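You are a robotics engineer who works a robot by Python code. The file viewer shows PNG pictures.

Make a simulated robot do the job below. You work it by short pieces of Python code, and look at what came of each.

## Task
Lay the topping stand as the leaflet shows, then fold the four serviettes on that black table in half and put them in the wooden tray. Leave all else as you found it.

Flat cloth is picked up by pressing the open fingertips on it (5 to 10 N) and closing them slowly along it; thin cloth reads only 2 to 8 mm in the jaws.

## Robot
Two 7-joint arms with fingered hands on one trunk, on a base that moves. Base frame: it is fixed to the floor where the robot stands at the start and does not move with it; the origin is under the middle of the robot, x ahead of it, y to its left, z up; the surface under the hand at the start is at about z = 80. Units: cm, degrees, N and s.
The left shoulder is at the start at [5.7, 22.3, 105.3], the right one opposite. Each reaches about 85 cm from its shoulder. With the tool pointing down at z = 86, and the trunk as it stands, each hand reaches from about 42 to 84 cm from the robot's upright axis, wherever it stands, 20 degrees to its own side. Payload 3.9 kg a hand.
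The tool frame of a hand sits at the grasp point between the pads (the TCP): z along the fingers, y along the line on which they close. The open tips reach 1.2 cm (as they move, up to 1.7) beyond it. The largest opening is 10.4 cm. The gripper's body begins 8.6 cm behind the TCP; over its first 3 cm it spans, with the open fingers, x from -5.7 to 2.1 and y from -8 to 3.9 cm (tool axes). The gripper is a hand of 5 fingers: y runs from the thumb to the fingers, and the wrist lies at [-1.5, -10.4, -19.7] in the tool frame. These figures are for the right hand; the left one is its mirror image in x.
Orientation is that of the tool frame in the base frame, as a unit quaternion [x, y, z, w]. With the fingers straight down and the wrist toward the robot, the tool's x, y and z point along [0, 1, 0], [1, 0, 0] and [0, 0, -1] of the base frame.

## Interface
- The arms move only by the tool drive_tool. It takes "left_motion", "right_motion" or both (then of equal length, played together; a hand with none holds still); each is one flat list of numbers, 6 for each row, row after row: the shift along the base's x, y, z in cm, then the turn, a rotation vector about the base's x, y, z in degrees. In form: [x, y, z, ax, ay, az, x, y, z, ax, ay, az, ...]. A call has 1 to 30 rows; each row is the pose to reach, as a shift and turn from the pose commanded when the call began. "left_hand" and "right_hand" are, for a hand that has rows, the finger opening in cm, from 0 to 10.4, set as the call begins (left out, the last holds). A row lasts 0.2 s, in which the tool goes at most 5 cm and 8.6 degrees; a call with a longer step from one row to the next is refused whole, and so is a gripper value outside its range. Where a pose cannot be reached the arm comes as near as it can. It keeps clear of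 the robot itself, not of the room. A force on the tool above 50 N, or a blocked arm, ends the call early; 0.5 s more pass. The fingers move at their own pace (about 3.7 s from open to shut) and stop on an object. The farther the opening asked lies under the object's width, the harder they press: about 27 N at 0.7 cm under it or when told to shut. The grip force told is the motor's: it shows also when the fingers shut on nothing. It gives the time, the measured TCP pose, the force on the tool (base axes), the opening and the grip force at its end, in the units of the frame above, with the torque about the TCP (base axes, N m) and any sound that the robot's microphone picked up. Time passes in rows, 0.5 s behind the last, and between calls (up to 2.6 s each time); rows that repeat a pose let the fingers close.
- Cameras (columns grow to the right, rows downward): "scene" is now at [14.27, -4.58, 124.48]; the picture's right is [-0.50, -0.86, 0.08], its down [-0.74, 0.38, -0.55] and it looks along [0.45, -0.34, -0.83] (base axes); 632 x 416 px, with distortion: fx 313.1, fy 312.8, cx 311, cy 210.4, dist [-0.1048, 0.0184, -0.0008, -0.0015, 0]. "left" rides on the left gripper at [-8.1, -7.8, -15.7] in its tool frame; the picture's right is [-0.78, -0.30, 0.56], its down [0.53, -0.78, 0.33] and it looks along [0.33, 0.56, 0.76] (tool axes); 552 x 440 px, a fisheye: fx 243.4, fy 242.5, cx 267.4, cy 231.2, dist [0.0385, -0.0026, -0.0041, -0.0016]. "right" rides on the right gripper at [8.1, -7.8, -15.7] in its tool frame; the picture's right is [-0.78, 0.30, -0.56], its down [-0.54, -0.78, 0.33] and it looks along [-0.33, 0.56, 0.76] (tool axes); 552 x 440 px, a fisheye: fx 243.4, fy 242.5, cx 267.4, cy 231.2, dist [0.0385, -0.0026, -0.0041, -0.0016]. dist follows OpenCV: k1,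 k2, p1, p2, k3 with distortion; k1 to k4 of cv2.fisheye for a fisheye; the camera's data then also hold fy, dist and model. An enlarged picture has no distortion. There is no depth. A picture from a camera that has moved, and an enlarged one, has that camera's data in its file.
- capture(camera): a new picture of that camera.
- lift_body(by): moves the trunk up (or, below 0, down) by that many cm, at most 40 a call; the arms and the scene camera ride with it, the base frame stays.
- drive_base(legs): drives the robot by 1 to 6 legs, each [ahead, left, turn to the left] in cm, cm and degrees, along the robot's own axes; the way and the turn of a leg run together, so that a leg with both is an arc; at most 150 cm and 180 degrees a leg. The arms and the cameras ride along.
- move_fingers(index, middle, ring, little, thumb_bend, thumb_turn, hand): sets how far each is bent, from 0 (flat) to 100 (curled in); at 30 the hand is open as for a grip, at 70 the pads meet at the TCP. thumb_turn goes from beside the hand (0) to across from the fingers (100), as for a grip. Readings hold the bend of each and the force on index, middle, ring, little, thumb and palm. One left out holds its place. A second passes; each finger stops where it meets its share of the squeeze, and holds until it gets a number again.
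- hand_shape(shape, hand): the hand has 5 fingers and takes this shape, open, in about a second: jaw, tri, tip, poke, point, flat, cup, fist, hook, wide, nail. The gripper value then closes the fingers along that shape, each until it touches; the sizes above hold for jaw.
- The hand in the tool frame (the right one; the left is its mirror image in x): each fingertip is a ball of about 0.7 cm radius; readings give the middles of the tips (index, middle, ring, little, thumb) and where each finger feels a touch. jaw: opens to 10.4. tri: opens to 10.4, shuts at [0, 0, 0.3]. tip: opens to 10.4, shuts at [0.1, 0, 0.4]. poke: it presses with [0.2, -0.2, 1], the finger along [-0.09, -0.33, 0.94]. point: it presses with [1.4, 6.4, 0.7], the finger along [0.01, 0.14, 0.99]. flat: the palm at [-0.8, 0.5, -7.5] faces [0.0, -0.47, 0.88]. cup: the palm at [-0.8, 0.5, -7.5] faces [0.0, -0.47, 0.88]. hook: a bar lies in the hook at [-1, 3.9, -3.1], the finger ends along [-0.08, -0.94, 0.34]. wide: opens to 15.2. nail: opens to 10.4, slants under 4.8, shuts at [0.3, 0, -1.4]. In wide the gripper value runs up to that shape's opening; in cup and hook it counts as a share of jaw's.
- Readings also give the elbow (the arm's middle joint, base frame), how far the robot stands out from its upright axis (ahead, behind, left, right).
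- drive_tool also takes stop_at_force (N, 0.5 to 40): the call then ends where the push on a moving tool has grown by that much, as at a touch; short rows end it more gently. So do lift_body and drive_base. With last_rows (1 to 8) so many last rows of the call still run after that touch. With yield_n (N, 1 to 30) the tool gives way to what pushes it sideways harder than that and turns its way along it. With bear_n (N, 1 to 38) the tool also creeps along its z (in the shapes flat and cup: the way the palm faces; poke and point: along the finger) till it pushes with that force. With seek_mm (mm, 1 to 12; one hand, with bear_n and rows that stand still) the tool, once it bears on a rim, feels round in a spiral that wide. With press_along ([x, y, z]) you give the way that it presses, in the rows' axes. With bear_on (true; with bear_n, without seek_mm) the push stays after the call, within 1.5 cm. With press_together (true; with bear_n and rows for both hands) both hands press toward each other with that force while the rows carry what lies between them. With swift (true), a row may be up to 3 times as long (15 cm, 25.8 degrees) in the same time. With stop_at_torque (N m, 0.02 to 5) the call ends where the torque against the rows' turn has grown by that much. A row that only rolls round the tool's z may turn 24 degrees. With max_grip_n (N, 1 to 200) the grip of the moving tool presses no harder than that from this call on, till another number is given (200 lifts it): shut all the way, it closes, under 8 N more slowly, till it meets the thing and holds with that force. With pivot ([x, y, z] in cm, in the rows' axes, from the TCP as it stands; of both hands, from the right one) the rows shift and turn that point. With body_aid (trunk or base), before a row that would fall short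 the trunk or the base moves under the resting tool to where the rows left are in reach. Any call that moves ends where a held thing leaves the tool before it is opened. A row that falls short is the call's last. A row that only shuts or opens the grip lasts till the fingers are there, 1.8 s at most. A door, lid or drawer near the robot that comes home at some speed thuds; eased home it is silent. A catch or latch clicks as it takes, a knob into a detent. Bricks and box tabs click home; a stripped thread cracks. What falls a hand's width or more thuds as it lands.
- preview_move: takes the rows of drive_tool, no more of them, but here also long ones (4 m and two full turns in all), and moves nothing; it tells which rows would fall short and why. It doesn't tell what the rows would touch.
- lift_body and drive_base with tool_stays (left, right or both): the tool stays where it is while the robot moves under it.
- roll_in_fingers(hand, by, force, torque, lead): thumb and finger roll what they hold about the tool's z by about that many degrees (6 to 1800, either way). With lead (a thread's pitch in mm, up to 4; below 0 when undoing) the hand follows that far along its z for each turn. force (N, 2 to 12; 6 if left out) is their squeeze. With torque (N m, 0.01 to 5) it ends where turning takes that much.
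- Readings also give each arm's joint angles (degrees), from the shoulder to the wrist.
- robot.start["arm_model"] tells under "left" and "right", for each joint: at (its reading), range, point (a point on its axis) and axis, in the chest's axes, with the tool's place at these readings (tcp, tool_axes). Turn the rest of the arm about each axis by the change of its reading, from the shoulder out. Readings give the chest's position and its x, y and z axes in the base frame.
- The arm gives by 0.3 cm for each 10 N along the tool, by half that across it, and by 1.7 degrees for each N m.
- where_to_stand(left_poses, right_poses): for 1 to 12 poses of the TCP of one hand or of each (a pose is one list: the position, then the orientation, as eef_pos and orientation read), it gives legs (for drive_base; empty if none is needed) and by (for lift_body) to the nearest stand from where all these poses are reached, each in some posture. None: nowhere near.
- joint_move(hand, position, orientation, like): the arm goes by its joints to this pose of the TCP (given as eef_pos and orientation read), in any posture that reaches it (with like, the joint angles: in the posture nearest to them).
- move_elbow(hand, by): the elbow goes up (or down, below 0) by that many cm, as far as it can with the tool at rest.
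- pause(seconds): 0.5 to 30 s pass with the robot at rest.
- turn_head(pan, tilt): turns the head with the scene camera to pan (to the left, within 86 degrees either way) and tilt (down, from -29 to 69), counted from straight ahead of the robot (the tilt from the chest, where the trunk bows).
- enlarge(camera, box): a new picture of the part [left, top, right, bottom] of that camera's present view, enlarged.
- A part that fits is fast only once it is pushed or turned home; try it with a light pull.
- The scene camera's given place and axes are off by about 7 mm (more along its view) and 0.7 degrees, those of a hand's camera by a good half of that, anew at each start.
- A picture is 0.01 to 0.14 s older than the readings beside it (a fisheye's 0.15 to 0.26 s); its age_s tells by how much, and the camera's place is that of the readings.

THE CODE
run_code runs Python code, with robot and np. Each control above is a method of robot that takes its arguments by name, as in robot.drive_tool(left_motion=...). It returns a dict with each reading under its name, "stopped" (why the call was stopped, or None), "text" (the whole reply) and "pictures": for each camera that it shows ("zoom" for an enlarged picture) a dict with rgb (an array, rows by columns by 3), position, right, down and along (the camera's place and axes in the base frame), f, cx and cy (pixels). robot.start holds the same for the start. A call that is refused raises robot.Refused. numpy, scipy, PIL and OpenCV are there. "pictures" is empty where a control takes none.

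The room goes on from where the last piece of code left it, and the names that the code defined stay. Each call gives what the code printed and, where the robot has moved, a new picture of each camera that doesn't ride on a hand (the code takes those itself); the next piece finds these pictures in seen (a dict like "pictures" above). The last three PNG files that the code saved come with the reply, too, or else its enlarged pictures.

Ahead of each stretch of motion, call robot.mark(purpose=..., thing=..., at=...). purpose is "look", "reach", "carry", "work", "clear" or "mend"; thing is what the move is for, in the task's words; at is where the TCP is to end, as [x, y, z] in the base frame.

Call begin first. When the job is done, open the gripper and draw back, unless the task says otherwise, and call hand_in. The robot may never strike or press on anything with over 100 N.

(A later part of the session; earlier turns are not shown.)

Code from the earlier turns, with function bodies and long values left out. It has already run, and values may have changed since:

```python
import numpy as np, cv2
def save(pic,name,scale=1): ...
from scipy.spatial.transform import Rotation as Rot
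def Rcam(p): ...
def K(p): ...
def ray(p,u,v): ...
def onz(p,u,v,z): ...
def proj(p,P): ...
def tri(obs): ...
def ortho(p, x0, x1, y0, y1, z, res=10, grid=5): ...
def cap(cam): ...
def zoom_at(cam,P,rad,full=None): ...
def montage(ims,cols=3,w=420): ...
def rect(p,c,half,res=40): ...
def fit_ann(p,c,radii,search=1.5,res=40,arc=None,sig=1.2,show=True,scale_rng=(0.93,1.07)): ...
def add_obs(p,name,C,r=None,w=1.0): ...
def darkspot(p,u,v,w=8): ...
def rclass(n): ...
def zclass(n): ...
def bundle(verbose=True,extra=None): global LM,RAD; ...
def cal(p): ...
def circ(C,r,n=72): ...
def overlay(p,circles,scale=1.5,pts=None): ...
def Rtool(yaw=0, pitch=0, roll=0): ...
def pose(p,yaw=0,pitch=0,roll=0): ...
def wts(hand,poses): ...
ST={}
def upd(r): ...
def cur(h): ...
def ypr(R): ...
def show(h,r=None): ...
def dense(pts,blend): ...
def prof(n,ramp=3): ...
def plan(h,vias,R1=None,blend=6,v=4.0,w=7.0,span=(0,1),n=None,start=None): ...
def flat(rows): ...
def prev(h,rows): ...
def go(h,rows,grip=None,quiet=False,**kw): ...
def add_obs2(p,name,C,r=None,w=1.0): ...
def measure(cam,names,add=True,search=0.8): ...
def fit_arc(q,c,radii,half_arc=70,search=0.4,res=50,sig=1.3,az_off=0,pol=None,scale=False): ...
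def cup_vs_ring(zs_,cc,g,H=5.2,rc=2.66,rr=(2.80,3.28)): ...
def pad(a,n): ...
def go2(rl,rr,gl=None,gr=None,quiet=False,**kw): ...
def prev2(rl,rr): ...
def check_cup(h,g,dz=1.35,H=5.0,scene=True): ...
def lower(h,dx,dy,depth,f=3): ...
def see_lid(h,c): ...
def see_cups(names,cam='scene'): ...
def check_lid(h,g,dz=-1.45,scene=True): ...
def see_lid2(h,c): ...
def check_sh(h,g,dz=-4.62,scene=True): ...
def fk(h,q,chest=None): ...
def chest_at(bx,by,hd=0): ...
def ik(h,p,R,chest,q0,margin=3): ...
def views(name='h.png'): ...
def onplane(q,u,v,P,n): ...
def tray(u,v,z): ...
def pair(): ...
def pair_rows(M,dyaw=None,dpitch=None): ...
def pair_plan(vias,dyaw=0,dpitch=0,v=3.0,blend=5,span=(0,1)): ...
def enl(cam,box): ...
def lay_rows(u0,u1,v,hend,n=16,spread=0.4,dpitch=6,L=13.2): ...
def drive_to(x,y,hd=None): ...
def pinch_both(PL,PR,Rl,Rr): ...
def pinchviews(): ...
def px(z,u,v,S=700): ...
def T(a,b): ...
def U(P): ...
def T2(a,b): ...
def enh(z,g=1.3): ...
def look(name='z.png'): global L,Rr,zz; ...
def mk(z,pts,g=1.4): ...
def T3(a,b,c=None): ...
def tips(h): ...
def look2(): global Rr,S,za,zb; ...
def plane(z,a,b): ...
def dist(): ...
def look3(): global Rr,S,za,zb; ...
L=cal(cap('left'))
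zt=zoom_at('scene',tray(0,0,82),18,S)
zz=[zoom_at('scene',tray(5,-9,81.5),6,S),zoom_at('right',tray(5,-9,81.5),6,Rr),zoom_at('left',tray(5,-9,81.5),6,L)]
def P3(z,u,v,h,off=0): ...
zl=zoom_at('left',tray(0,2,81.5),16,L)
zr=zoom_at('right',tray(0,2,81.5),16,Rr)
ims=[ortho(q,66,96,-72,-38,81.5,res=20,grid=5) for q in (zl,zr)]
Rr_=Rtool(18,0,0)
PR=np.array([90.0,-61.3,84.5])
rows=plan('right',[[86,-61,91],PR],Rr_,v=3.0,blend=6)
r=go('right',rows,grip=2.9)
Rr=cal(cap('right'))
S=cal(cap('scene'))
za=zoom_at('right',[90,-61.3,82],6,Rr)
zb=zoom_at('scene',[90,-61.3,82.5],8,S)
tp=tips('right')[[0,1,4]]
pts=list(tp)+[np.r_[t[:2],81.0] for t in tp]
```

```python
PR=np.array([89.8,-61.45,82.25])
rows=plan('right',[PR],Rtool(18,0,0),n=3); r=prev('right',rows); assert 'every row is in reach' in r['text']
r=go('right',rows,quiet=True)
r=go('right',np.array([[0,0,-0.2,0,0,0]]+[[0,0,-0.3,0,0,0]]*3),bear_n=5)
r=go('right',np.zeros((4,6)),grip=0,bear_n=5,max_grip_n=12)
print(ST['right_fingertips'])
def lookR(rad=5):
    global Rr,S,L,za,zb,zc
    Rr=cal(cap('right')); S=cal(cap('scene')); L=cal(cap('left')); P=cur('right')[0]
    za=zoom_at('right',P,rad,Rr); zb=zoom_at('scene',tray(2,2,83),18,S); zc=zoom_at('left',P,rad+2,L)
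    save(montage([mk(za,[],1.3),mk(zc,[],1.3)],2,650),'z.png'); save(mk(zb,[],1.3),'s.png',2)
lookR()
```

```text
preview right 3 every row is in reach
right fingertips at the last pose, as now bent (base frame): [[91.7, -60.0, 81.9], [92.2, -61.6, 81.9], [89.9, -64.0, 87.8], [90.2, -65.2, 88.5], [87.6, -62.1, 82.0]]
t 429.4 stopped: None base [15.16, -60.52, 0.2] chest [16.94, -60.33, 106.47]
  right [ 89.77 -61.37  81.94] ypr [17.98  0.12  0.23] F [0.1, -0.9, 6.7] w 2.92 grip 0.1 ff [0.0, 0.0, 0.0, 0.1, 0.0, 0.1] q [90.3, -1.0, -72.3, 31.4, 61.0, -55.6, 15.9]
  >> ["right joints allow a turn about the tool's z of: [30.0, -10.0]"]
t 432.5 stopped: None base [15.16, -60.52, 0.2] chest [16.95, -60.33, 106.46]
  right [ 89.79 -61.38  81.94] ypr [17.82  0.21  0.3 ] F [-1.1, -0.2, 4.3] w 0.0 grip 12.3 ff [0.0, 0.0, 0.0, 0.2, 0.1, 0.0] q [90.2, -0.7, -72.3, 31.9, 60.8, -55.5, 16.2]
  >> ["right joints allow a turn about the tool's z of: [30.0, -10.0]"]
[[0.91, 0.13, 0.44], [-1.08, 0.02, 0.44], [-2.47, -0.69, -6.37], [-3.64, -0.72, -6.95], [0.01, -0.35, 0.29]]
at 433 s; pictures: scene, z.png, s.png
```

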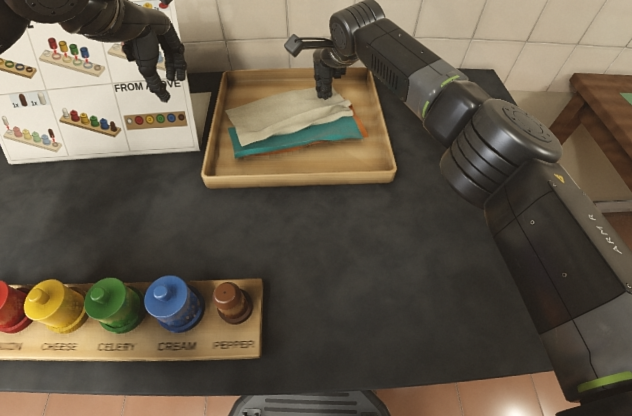

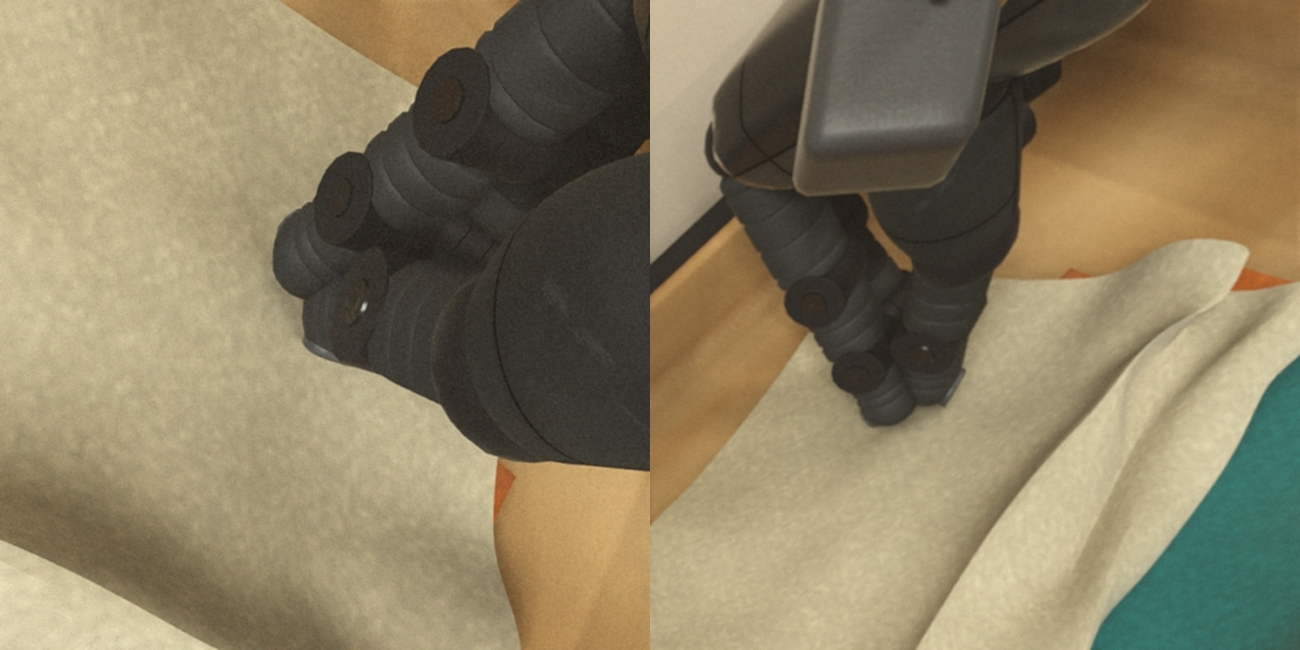

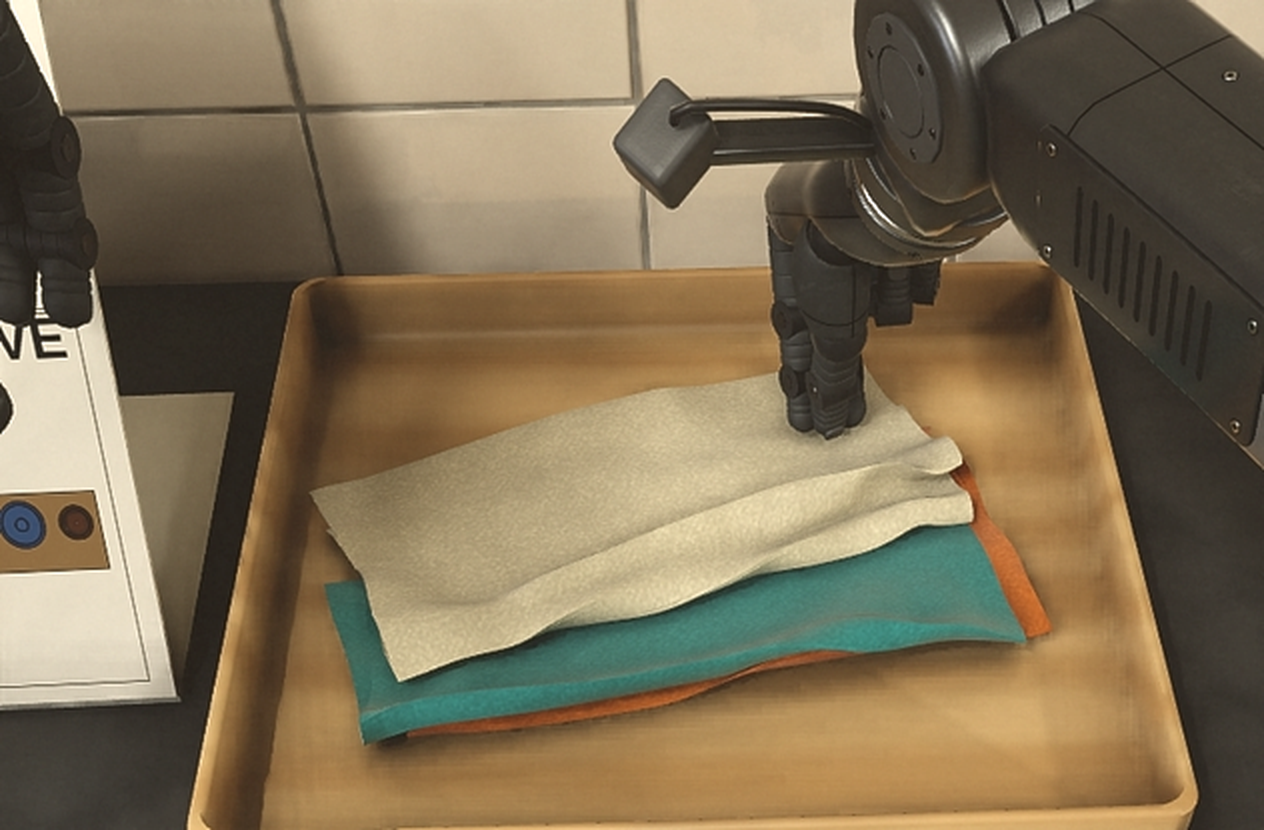

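```python
k=552/650
p,R=cur('right'); a=R[:,1].copy(); a[2]=0; a/=np.linalg.norm(a); b=np.array([-a[1],a[0],0])
for u_,v_ in [(283,3),(350,45),(415,85)]:
    Q=onz(za,u_*k,v_*k,81.0); print('edge',np.round([(Q-p)@a,(Q-p)@b],2))
for u_,v_ in [(870,372),(905,407),(780,373),(668,387)]:
    Q=onz(zb,u_/2,v_/2,81.0); print('scene',U(Q),np.round([(Q-p)@a,(Q-p)@b],2))
for pit in (-2,-4):
    rows=plan('right',[p+np.array([0,0,0.8])+1.7*a],Rtool(20,pit,0),n=3); r=prev('right',rows); print(r['text'][:500])
print(ST['stands out'],ST['robot x, y, heading'])
```

```text
edge [4.06 3.27]
edge [4.13 1.81]
edge [4.21 0.33]
scene [10.8 -7.7 81. ] [ 2.23 -1.94]
scene [ 8.3 -9.  81. ] [-0.51 -2.65]
scene [10.9 -3.7 81. ] [3.25 1.89]
scene [10.1  1.3 81. ] [3.66 6.88]
preview right 3 right hand would fall short: row 2, 3 (row 2: the arm is stretched; short by 0.5 cm and 1.0 degrees; the last pose is in reach with the trunk moved by -5.0 cm; with body_aid the robot looks for a place from which the rows are in reach)
right fingertips at the last pose, as now bent (base frame): [[91.2, -60.0, 82.0], [91.7, -62.1, 82.1], [91.9, -63.3, 88.9], [92.2, -64.4, 89.4], [91.2, -61.1, 82.1]]
right hand would fall short: row 2, 3 (row 2: the arm is stretched; short by 0.5 cm and 1.0 degrees; the last pose is in reach with the trunk moved by -5.0 cm; with body_aid the robot looks for a place from which the rows are in reach)
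right fingertips at the last pose, as now bent (base frame): [[91.2, -60.0, 82.0], [91.7, -62.1, 82.1], [91.9, -63.3, 88.9], [92.2, -64.4, 89.4], [91.2, -61.1, 82.1]]
preview right 3 right hand would fall short: row 2, 3 (row 2: the arm is stretched; short by 0.7 cm and 2.0 degrees; the last pose is in reach with the trunk moved by -5.0 cm; with body_aid the robot looks for a place from which the rows are in reach)
right fingertips at the last pose, as now bent (base frame): [[91.2, -60.0, 82.0], [91.7, -62.1, 82.1], [92.2, -63.3, 88.9], [92.5, -64.3, 89.4], [91.2, -61.1, 82.1]]
right hand would fall short: row 2, 3 (row 2: the arm is stretched; short by 0.7 cm and 2.0 degrees; the last pose is in reach with the trunk moved by -5.0 cm; with body_aid the robot looks for a place from which the rows are in reach)
right fingertips at the last pose, as now bent (base frame): [[91.2, -60.0, 82.0], [91.7, -62.1, 82.1], [92.2, -63.3, 88.9], [92.5, -64.3, 89.4], [91.2, -61.1, 82.1]]
[79.0, 42.0, 55.0, 28.0] [15.16, -60.52, 0.2]
at 433 s; pictures: scene
```

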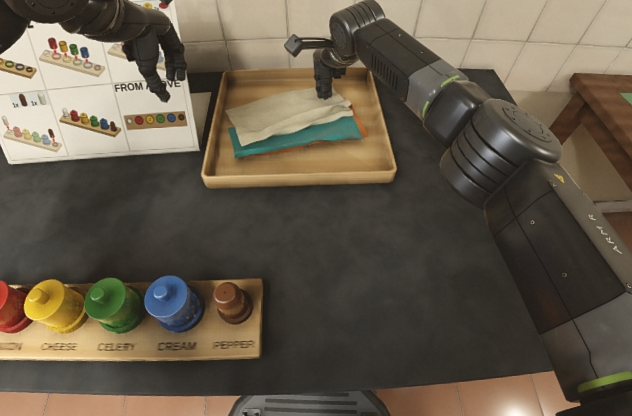

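```python
for n_,(a_,b_,h) in {'crease L':(365,743,81.2),'crease R':(1025,641,81.2),'low ridge':(972,523,81.8),'low ridge b':(880,535,81.8),'cream FL':(311,492,81.0)}.items(): print(n_,U(onz(zb,a_/2,b_/2,h)))
p,R=cur('right'); Q=tray(-3.2,-8.3,82.45)
robot.mark(purpose='mend',thing='serviettes in the tray',at=[round(float(x),1) for x in tray(-7.7,-9.3,82)])
rows=plan('right',[p+[0,0,3.8],Q+[0.3,0,3.4],Q],Rtool(12,2,0),v=2.0,blend=2.5); print(len(rows))
r=prev('right',rows); assert 'every row is in reach' in r['text']
r=go('right',rows)
r=go('right',np.array([[0,0,-0.2,0,0,0]]+[[0,0,-0.3,0,0,0]]*2),bear_n=2.5)
ev=tray(-4.4,-1.0,0)-tray(0,0,0)
r=go('right',np.array([np.r_[ev*s,0,0,0] for s in prof(9,3)]),bear_n=2.5)
lookR(9)
```

```text
crease L [-10.5  12.5  81.2]
crease R [ -6.2 -12.3  81.2]
low ridge [ -0.2 -10.9  81.8]
low ridge b [-0.7 -7.1 81.8]
cream FL [ 3.8 16.1 81. ]
12
preview right 12 every row is in reach
right fingertips at the last pose, as now bent (base frame): [[78.6, -63.4, 81.7], [78.8, -65.4, 81.8], [78.4, -66.8, 88.6], [78.5, -67.9, 89.1], [78.4, -64.4, 81.8]]
t 435.8 stopped: None base [15.16, -60.52, 0.2] chest [17.01, -60.38, 106.44]
  right [ 78.63 -64.32  82.14] ypr [12.49  1.74 -0.52] F [0.3, -0.3, 0.1] w 0.0 grip 12.0 ff [0.0, 0.1, 0.0, 0.0, 0.1, 0.0] q [85.1, 22.1, -76.7, 84.0, 46.7, -70.7, 50.7]
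  >> ["right joints allow a turn about the tool's z of: [100.0, -90.0]"]
t 436.7 stopped: None base [15.16, -60.52, 0.2] chest [16.93, -60.4, 106.45]
  right [ 78.65 -64.38  81.93] ypr [12.08  1.9  -0.53] F [-0.5, -1.0, 4.9] w 0.0 grip 12.0 ff [0.0, 0.1, 0.0, 0.1, 0.0, 0.0] q [84.8, 22.0, -76.8, 83.9, 46.1, -70.6, 51.2]
  >> ["right joints allow a turn about the tool's z of: [100.0, -90.0]"]
t 438.9 stopped: None base [15.16, -60.52, 0.2] chest [16.97, -60.39, 106.44]
  right [ 74.28 -65.57  81.93] ypr [12.01  1.92 -0.36] F [1.4, -0.3, 3.6] w 0.0 grip 12.0 ff [0.0, 0.0, 0.1, 0.1, 0.0, 0.0] q [82.9, 27.5, -76.3, 96.4, 44.1, -75.0, 56.6]
  >> ["right joints allow a turn about the tool's z of: [130.0, -130.0]"]
at 439 s; pictures: scene, z.png, s.png
```

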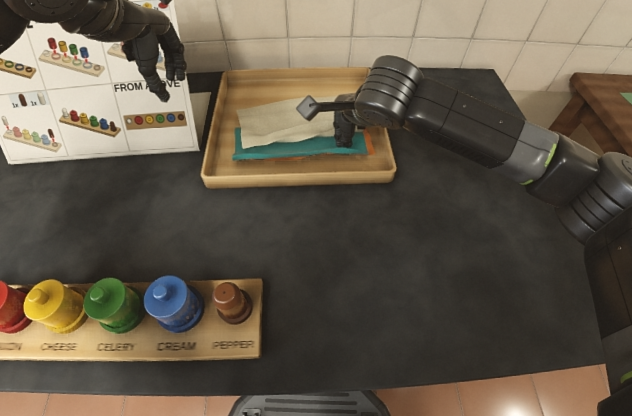

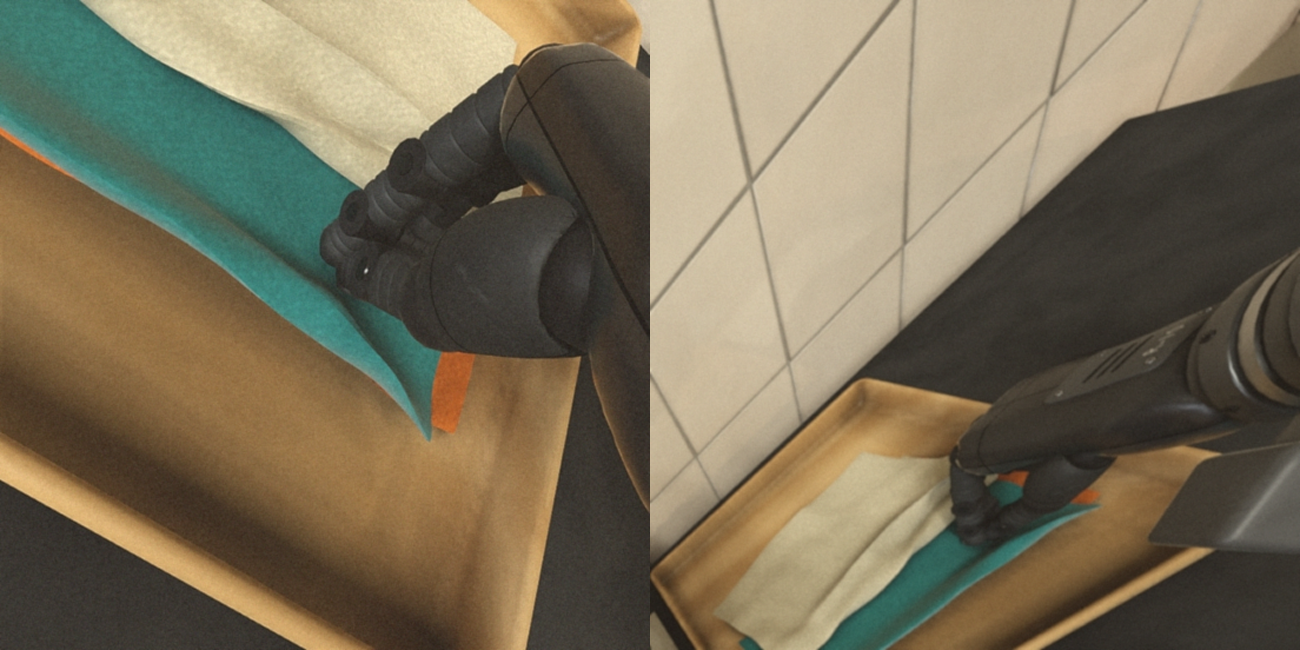

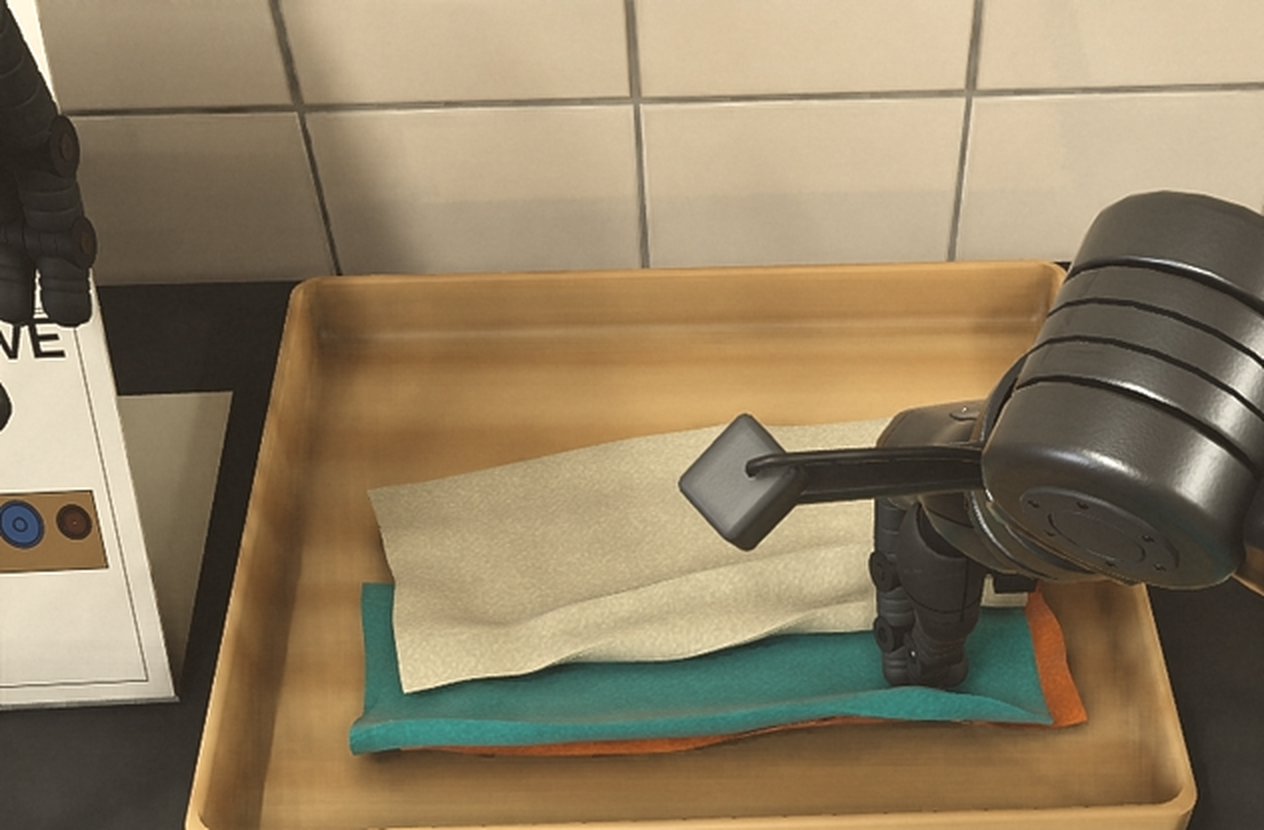

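```python
k=552/650
Q=onz(za,515*k,38*k,81.0); print('FR',U(Q),Q); Q2=onz(za,468*k,2*k,81.0); print(U(Q2))
for u_,v_ in [(890,420),(750,422),(368,490)]: print('scene',U(onz(zb,u_/2,v_/2,81.0)))
p,R=cur('right'); yawF=9.0; a=np.array([np.cos(np.radians(yawF)),np.sin(np.radians(yawF)),0]); b=np.array([-a[1],a[0],0])
P=Q-2.7*a+2.6*b; P[2]=84.5; print(P)
robot.mark(purpose='mend',thing='cream serviette',at=[round(float(x),1) for x in (P[0],P[1],81.9)])
rows=plan('right',[p+[0,0,4.0],P+[-3,0,1.3],P],Rtool(yawF,-4,0),v=2.2,blend=2.5); print(len(rows))
r=prev('right',rows); assert 'every row is in reach' in r['text']
r=go('right',rows[:3],quiet=True); rows=plan('right',[P+[-4,0,1.4],P],Rtool(yawF,-4,0),v=2.2,blend=2.5)
r=go('right',rows,grip=2.9)
Rr=cal(cap('right')); S=cal(cap('scene'))
za=zoom_at('right',P-[0,0,2.5],6,Rr); zb=zoom_at('scene',P-[0,0,2],8,S)
tp=tips('right')[[0,1,4]]; pts=list(tp)+[np.r_[t[:2],81.0] for t in tp]
save(montage([mk(za,pts,1.3),mk(zb,pts,1.3)],2,700),'z.png')
```

```text
FR [  8.5 -11.2  81. ] [ 90.46 -66.24  81.  ]
[ 7.7 -8.  81. ]
scene [ 7.4 -8.3 81. ]
scene [ 7.5 -2.3 81. ]
scene [ 3.8 13.7 81. ]
[ 87.38 -64.09  84.5 ]
11
preview right 11 every row is in reach
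right fingertips at the last pose, as now bent (base frame): [[87.5, -63.1, 83.9], [87.4, -64.9, 83.9], [87.8, -66.6, 90.9], [88.0, -67.8, 91.4], [87.3, -64.0, 84.0]]
t 443.0 stopped: None base [15.16, -60.52, 0.2] chest [17.03, -60.34, 106.49]
  right [ 87.43 -64.01  84.43] ypr [ 9.42 -4.32 -0.05] F [0.1, -0.3, -0.1] w 2.65 grip 0.0 ff [0.0, 0.0, 0.1, 0.0, 0.0, 0.0] q [91.5, 5.2, -72.1, 44.1, 56.6, -67.4, 29.9]
  >> ["right joints allow a turn about the tool's z of: [40.0, -40.0]"]
at 443 s; pictures: scene, z.png
```

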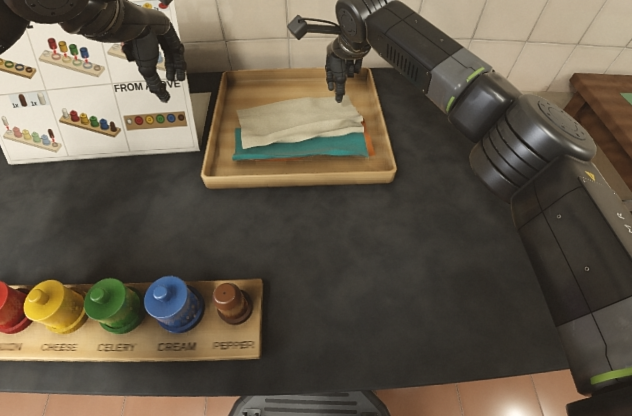

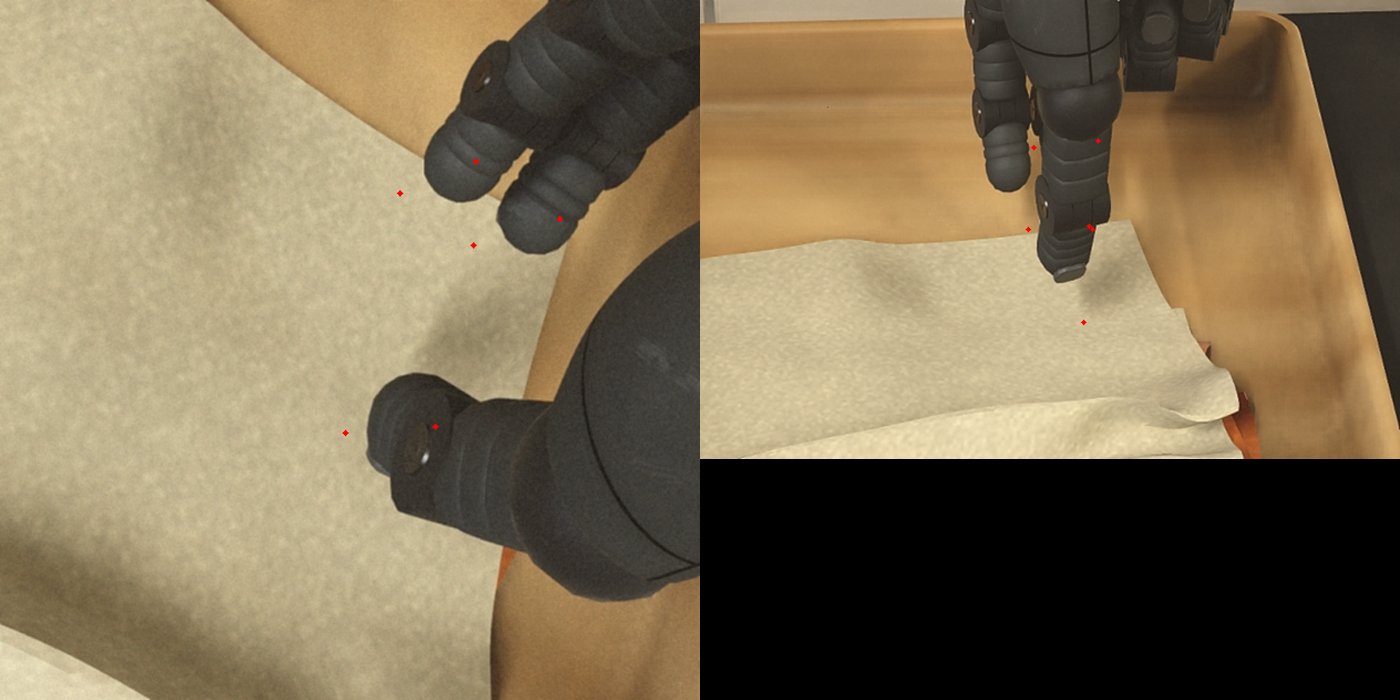

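```python
p,R=cur('right'); P=p+0.5*a; P[2]=82.3
rows=plan('right',[P],Rtool(yawF,-3,0),n=3); r=prev('right',rows); assert 'every row is in reach' in r['text']
r=go('right',np.vstack([rows,rows[-1:]]),quiet=True); F0=np.array(ST['right_contact_force']); T0=np.array(ST['right_wrist_torque'])
r=go('right',np.array([[0,0,-0.2,0,0,0]]+[[0,0,-0.35,0,0,0]]*4),bear_n=5)
def dist3(h,F0,T0):
    F=np.array(ST[h+'_contact_force'])-F0; T=np.array(ST[h+'_wrist_torque'])-T0
    p,_=cur(h); t=tips(h); tp=np.array([(t[0]+t[1])/2,t[4]]); e=tp[0]-tp[1]; e[2]=0; D=np.linalg.norm(e); e/=D; ax=np.cross(e,[0,0,1])
    c=(tp.mean(0)-[0,0,0.7]-p)/100; tq=(T-np.cross(c,F))@ax; dN=tq/(D/200)
    print(h,'F',np.round(F,1),'fingers',round((F[2]+dN)/2,1),'thumb',round((F[2]-dN)/2,1),'z',np.round(t[[0,1,4],2],2),'D',round(D,2))
dist3('right',F0,T0)
```

```text
preview right 3 every row is in reach
right fingertips at the last pose, as now bent (base frame): [[89.9, -62.8, 81.8], [90.1, -64.5, 81.8], [87.9, -66.5, 87.8], [88.0, -67.6, 88.5], [85.6, -64.3, 82.0]]
t 445.5 stopped: None base [15.16, -60.52, 0.2] chest [16.95, -60.34, 106.49]
  right [ 87.99 -63.96  81.94] ypr [ 8.68 -2.6   0.03] F [0.5, -0.6, 5.1] w 2.7 grip 0.1 ff [0.1, 0.1, 0.0, 0.1, 0.0, 0.0] q [89.0, 4.8, -72.5, 43.3, 54.1, -63.6, 31.3]
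  >> ["right joints allow a turn about the tool's z of: [40.0, -30.0]"]
right F [ 0.1 -0.3  5.5] fingers 5.9 thumb -0.4 z [81.46 81.43 81.67] D 4.45
at 446 s; pictures: scene
```

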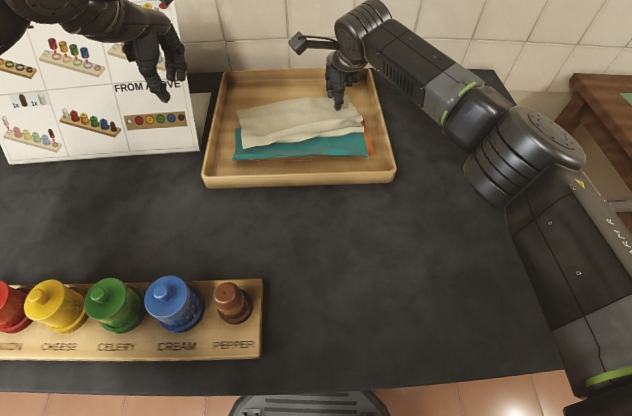

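```python
p0,R0=cur('right'); rows=[]
for s in np.r_[np.linspace(0.15,1,7),1,1]:
    Rk=Rtool(8.7,-2.6-1.2*s,0); rows.append(np.r_[-1.1*s*a,Rot.from_matrix(Rk@R0.T).as_rotvec(degrees=True)])
r=go('right',np.array(rows),grip=0,bear_n=5,max_grip_n=12)
print(ST['right_fingertips']); lookR()
```

```text
t 447.9 stopped: None base [15.16, -60.52, 0.2] chest [16.96, -60.34, 106.49]
  right [ 86.86 -64.08  81.81] ypr [ 8.83 -3.95  0.39] F [0.8, 0.7, 4.0] w 0.0 grip 12.1 ff [0.1, 0.0, 0.1, 0.0, 0.1, 0.1] q [88.4, 6.6, -72.3, 47.3, 54.3, -65.8, 32.7]
  >> ["right joints allow a turn about the tool's z of: [40.0, -40.0]"]
[[0.93, 0.28, 0.43], [-0.85, -0.11, 0.34], [-2.47, -0.72, -5.9], [-3.54, -0.74, -6.72], [0.1, -0.51, 0.3]]
at 448 s; pictures: scene, z.png, s.png
```

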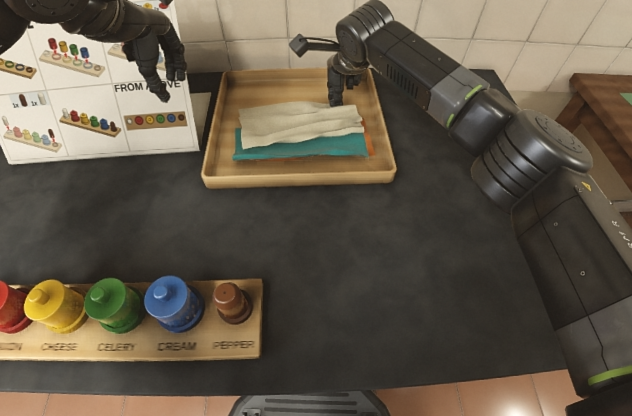

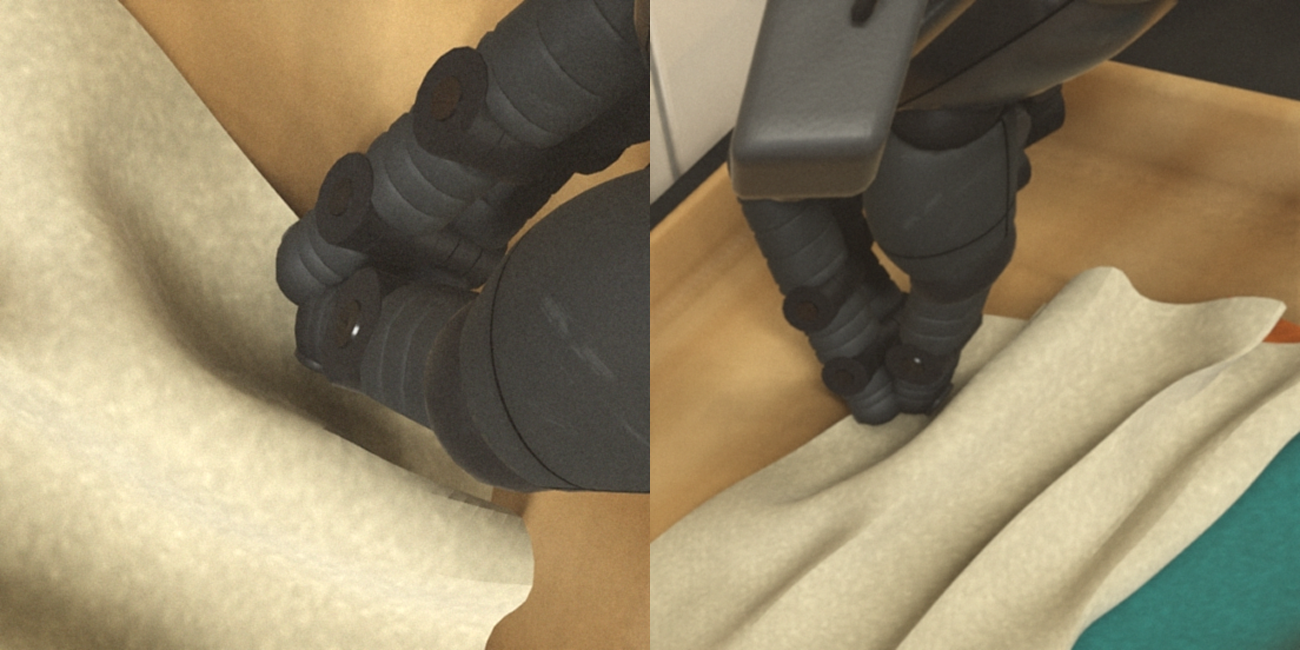

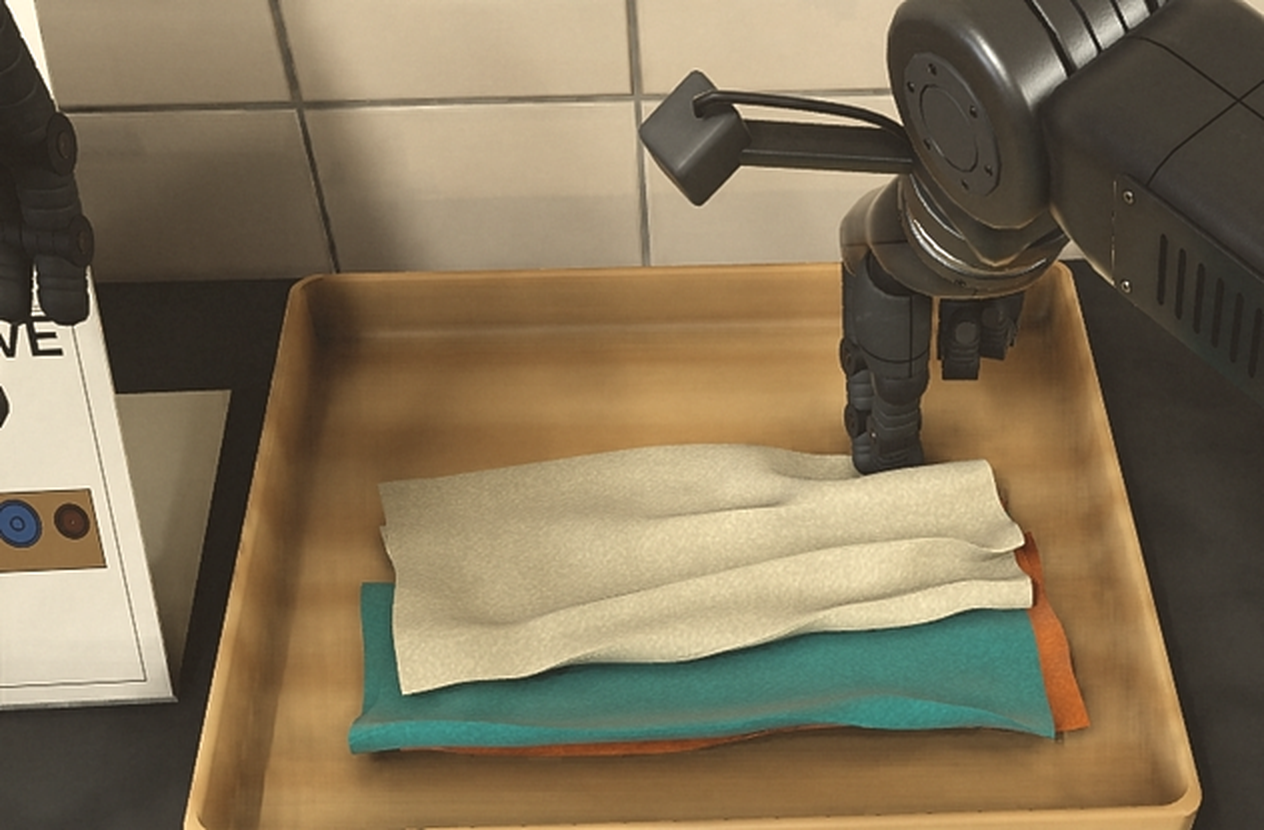

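```python
p0,R0=cur('right'); rows=[]
for s in np.r_[np.linspace(0.2,1,5),1,1]:
    Rk=Rtool(8.8,-3.95+1.0*s,0.2); rows.append(np.r_[1.15*s*a,Rot.from_matrix(Rk@R0.T).as_rotvec(degrees=True)])
r=go('right',np.array(rows),grip=2.8,bear_n=4); dist3('right',F0,T0)
p0,R0=cur('right'); t=tips('right'); I=(t[0]+t[1])/2; it=R0.T@(I-p0); rows=[]
for s in (0.5,1,1,1,1):
    Rk=Rtool(8.8,-3+1.7*s,0.1); rows.append(np.r_[I-Rk@it-p0,Rot.from_matrix(Rk@R0.T).as_rotvec(degrees=True)])
r=go('right',np.array(rows),bear_n=8); dist3('right',F0,T0)
lookR()
```

```text
t 449.8 stopped: None base [15.16, -60.52, 0.2] chest [16.95, -60.35, 106.49]
  right [ 88.07 -63.91  81.93] ypr [ 8.6  -2.77 -0.12] F [1.7, -0.3, 5.7] w 2.59 grip 0.1 ff [0.1, 0.0, 0.1, 0.0, 0.0, 0.1] q [89.0, 4.3, -72.1, 42.5, 53.7, -63.8, 31.0]
  >> ["right joints allow a turn about the tool's z of: [40.0, -30.0]"]
right F [1.3 0.  6.1] fingers 5.7 thumb 0.4 z [81.44 81.38 81.74] D 4.17
t 451.2 stopped: None base [15.16, -60.52, 0.2] chest [16.89, -60.34, 106.5]
  right [ 88.04 -63.87  81.89] ypr [ 9.17 -0.94  0.4 ] F [0.7, -0.4, 8.8] w 2.7 grip 0.0 ff [0.0, 0.1, 0.0, 0.0, 0.0, 0.0] q [88.1, 6.0, -72.2, 45.9, 52.5, -62.5, 32.5]
  >> ["right joints allow a turn about the tool's z of: [40.0, -40.0]"]
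right F [ 0.3 -0.1  9.2] fingers 7.0 thumb 2.2 z [81.52 81.44 81.65] D 4.19
at 451 s; pictures: scene, z.png, s.png
```

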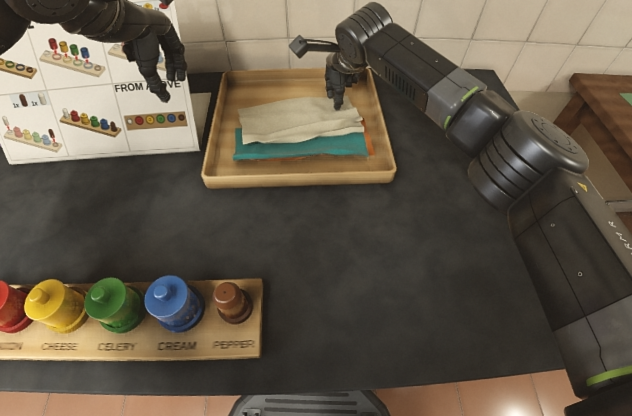

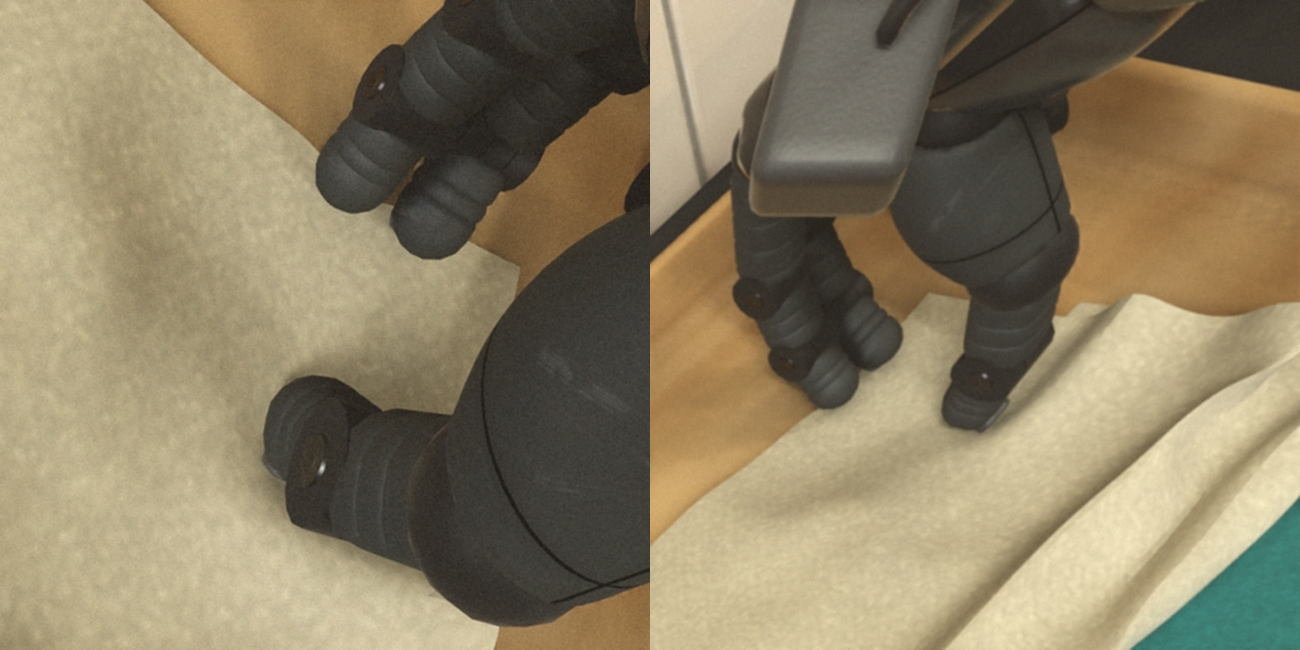

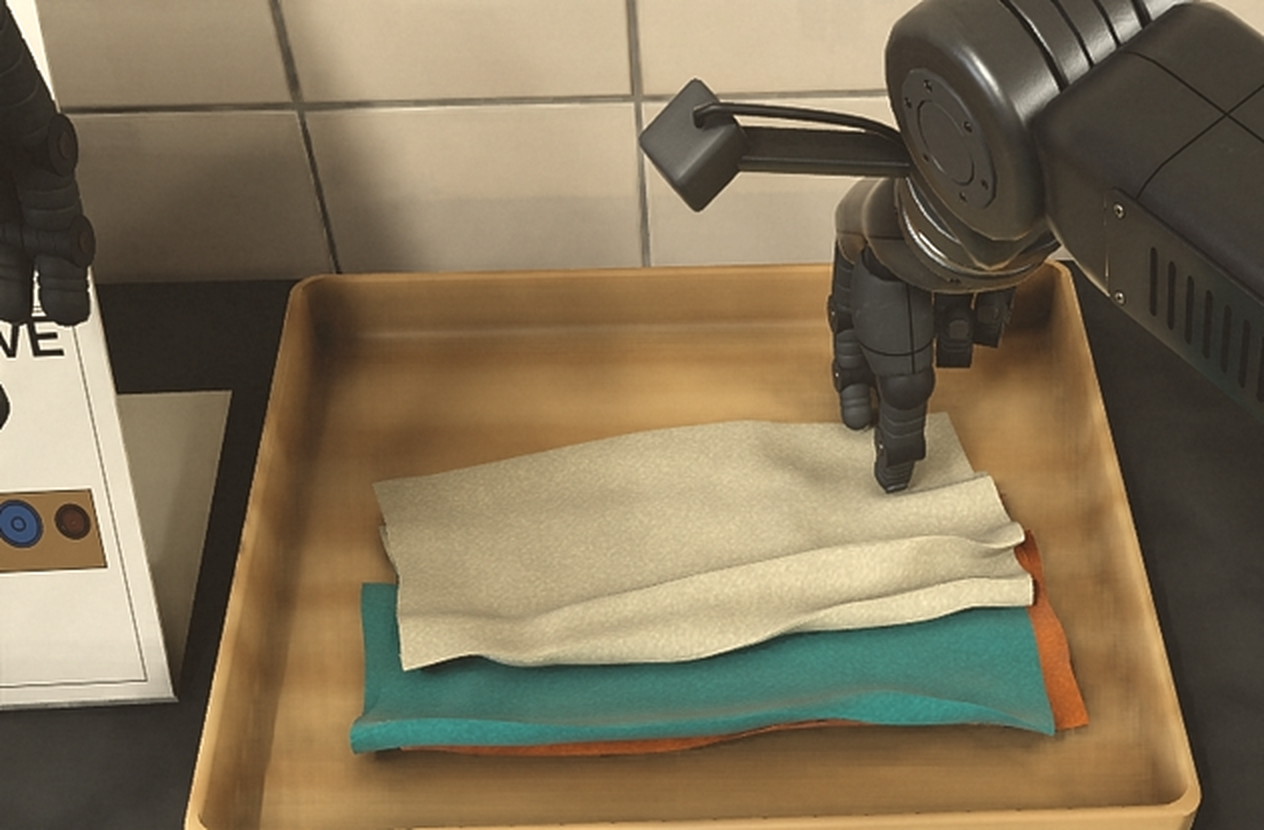

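```python
rows=np.array([np.r_[-0.9*s*a,0,0,0] for s in np.r_[np.linspace(0.15,1,7),1,1]])
r=go('right',rows,grip=0,bear_n=8,max_grip_n=12)
print(ST['right_fingertips']); lookR()
```

```text
t 453.6 stopped: None base [15.16, -60.52, 0.2] chest [16.89, -60.34, 106.49]
  right [ 87.04 -64.01  81.89] ypr [ 9.08 -1.44  0.28] F [-0.9, -0.1, 7.8] w 0.0 grip 12.2 ff [0.0, 0.0, 0.0, 0.0, 0.0, 0.1] q [87.6, 7.9, -72.3, 50.3, 51.9, -64.3, 34.6]
  >> ["right joints allow a turn about the tool's z of: [50.0, -40.0]"]
[[0.68, -0.22, 0.16], [-0.66, 0.21, 0.38], [-2.41, -0.75, -6.18], [-3.6, -0.81, -6.56], [0.07, -0.89, 0.31]]
at 454 s; pictures: scene, z.png, s.png
```

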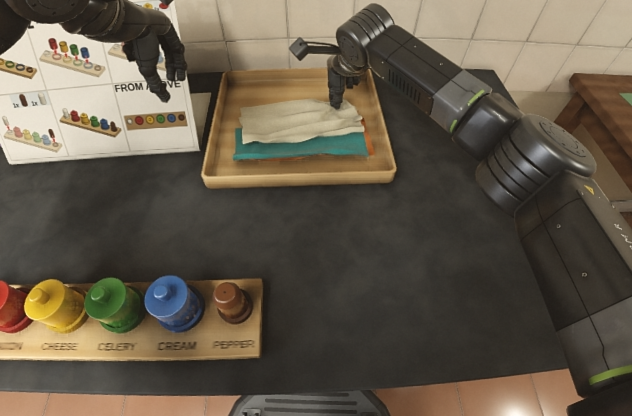

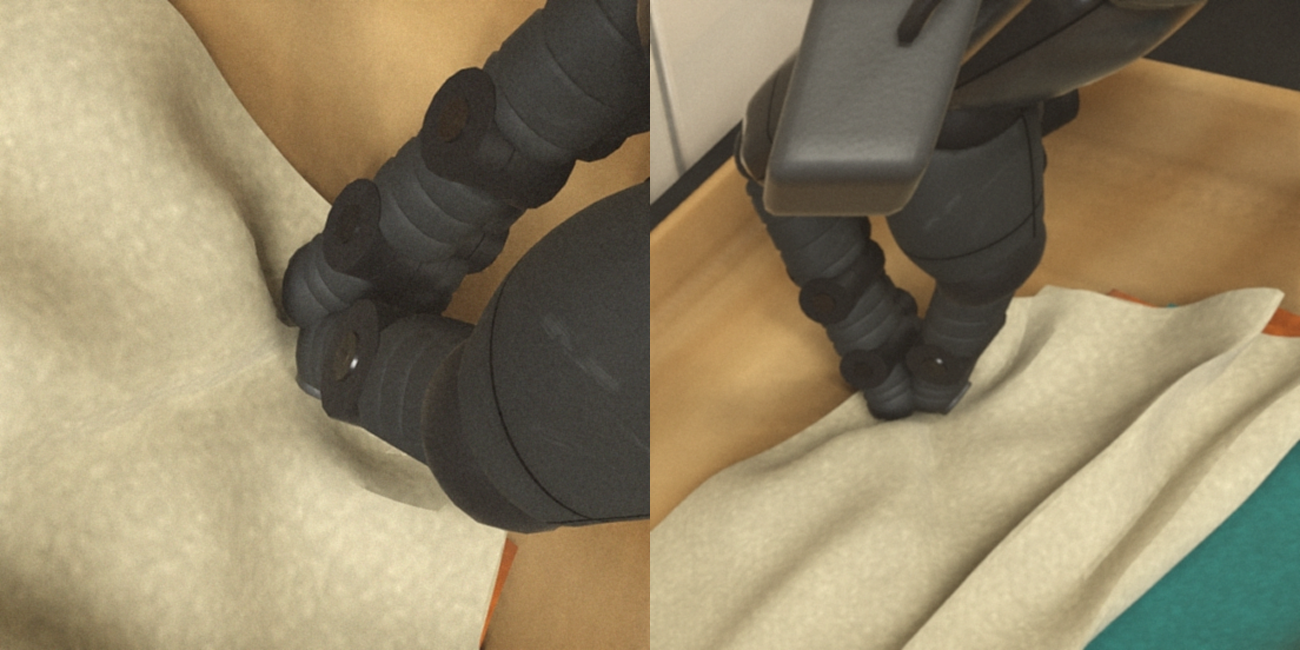

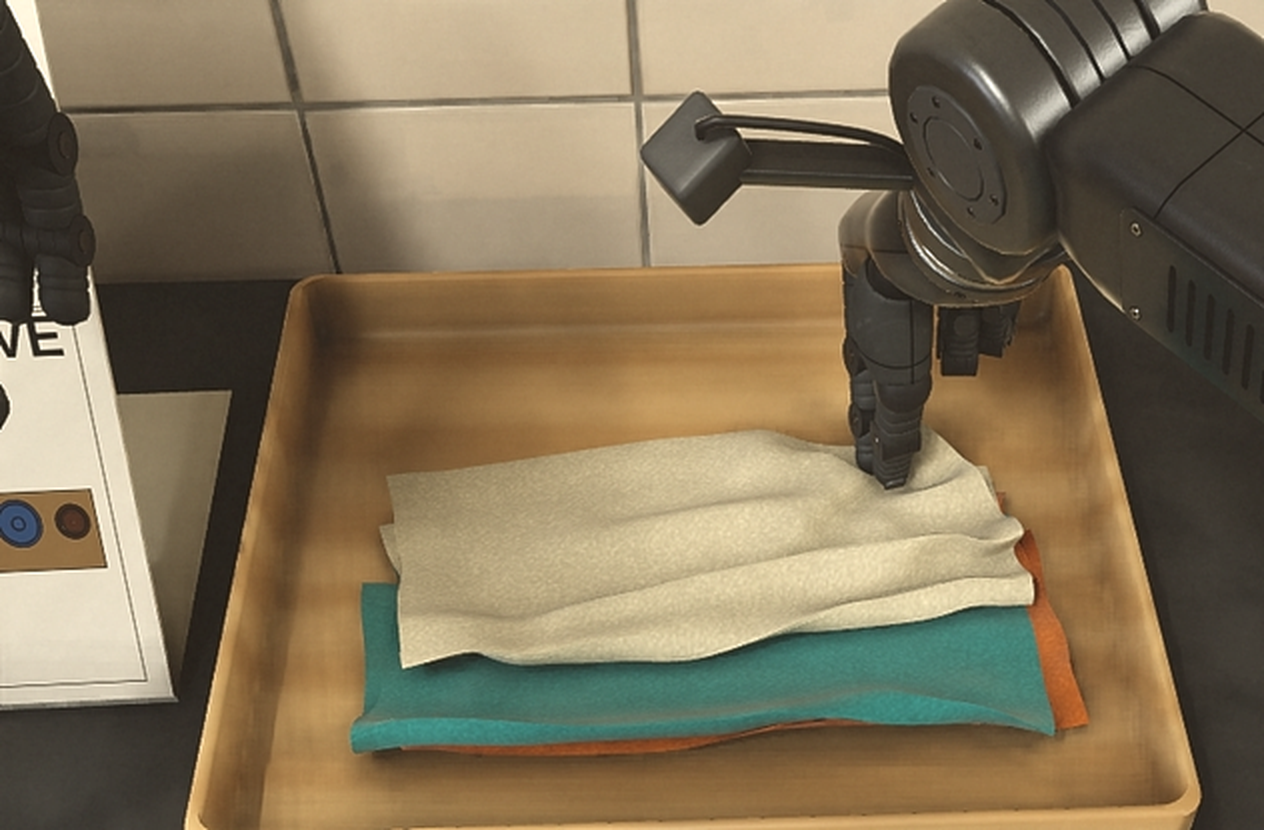

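```python
r=go('right',np.array([[0,0,z,0,0,0] for z in (0.4,1.0,1.7,2.3,2.6)]))
print(ST['right_fingertips']); lookR()
```

```text
t 455.0 stopped: None base [15.16, -60.52, 0.2] chest [17.02, -60.35, 106.49]
  right [ 87.05 -64.14  83.96] ypr [ 9.01 -1.62  0.13] F [0.3, -0.2, -0.2] w 0.0 grip 12.1 ff [0.0, 0.0, 0.0, 0.0, 0.0, 0.1] q [89.2, 8.2, -71.3, 51.2, 52.5, -66.8, 34.3]
  >> ["right joints allow a turn about the tool's z of: [50.0, -40.0]"]
[[0.67, -0.2, 0.32], [-0.66, 0.21, 0.38], [-2.51, -0.42, -6.47], [-3.67, -0.61, -6.94], [0.04, -0.82, 0.3]]
at 455 s; pictures: scene, z.png, s.png
```

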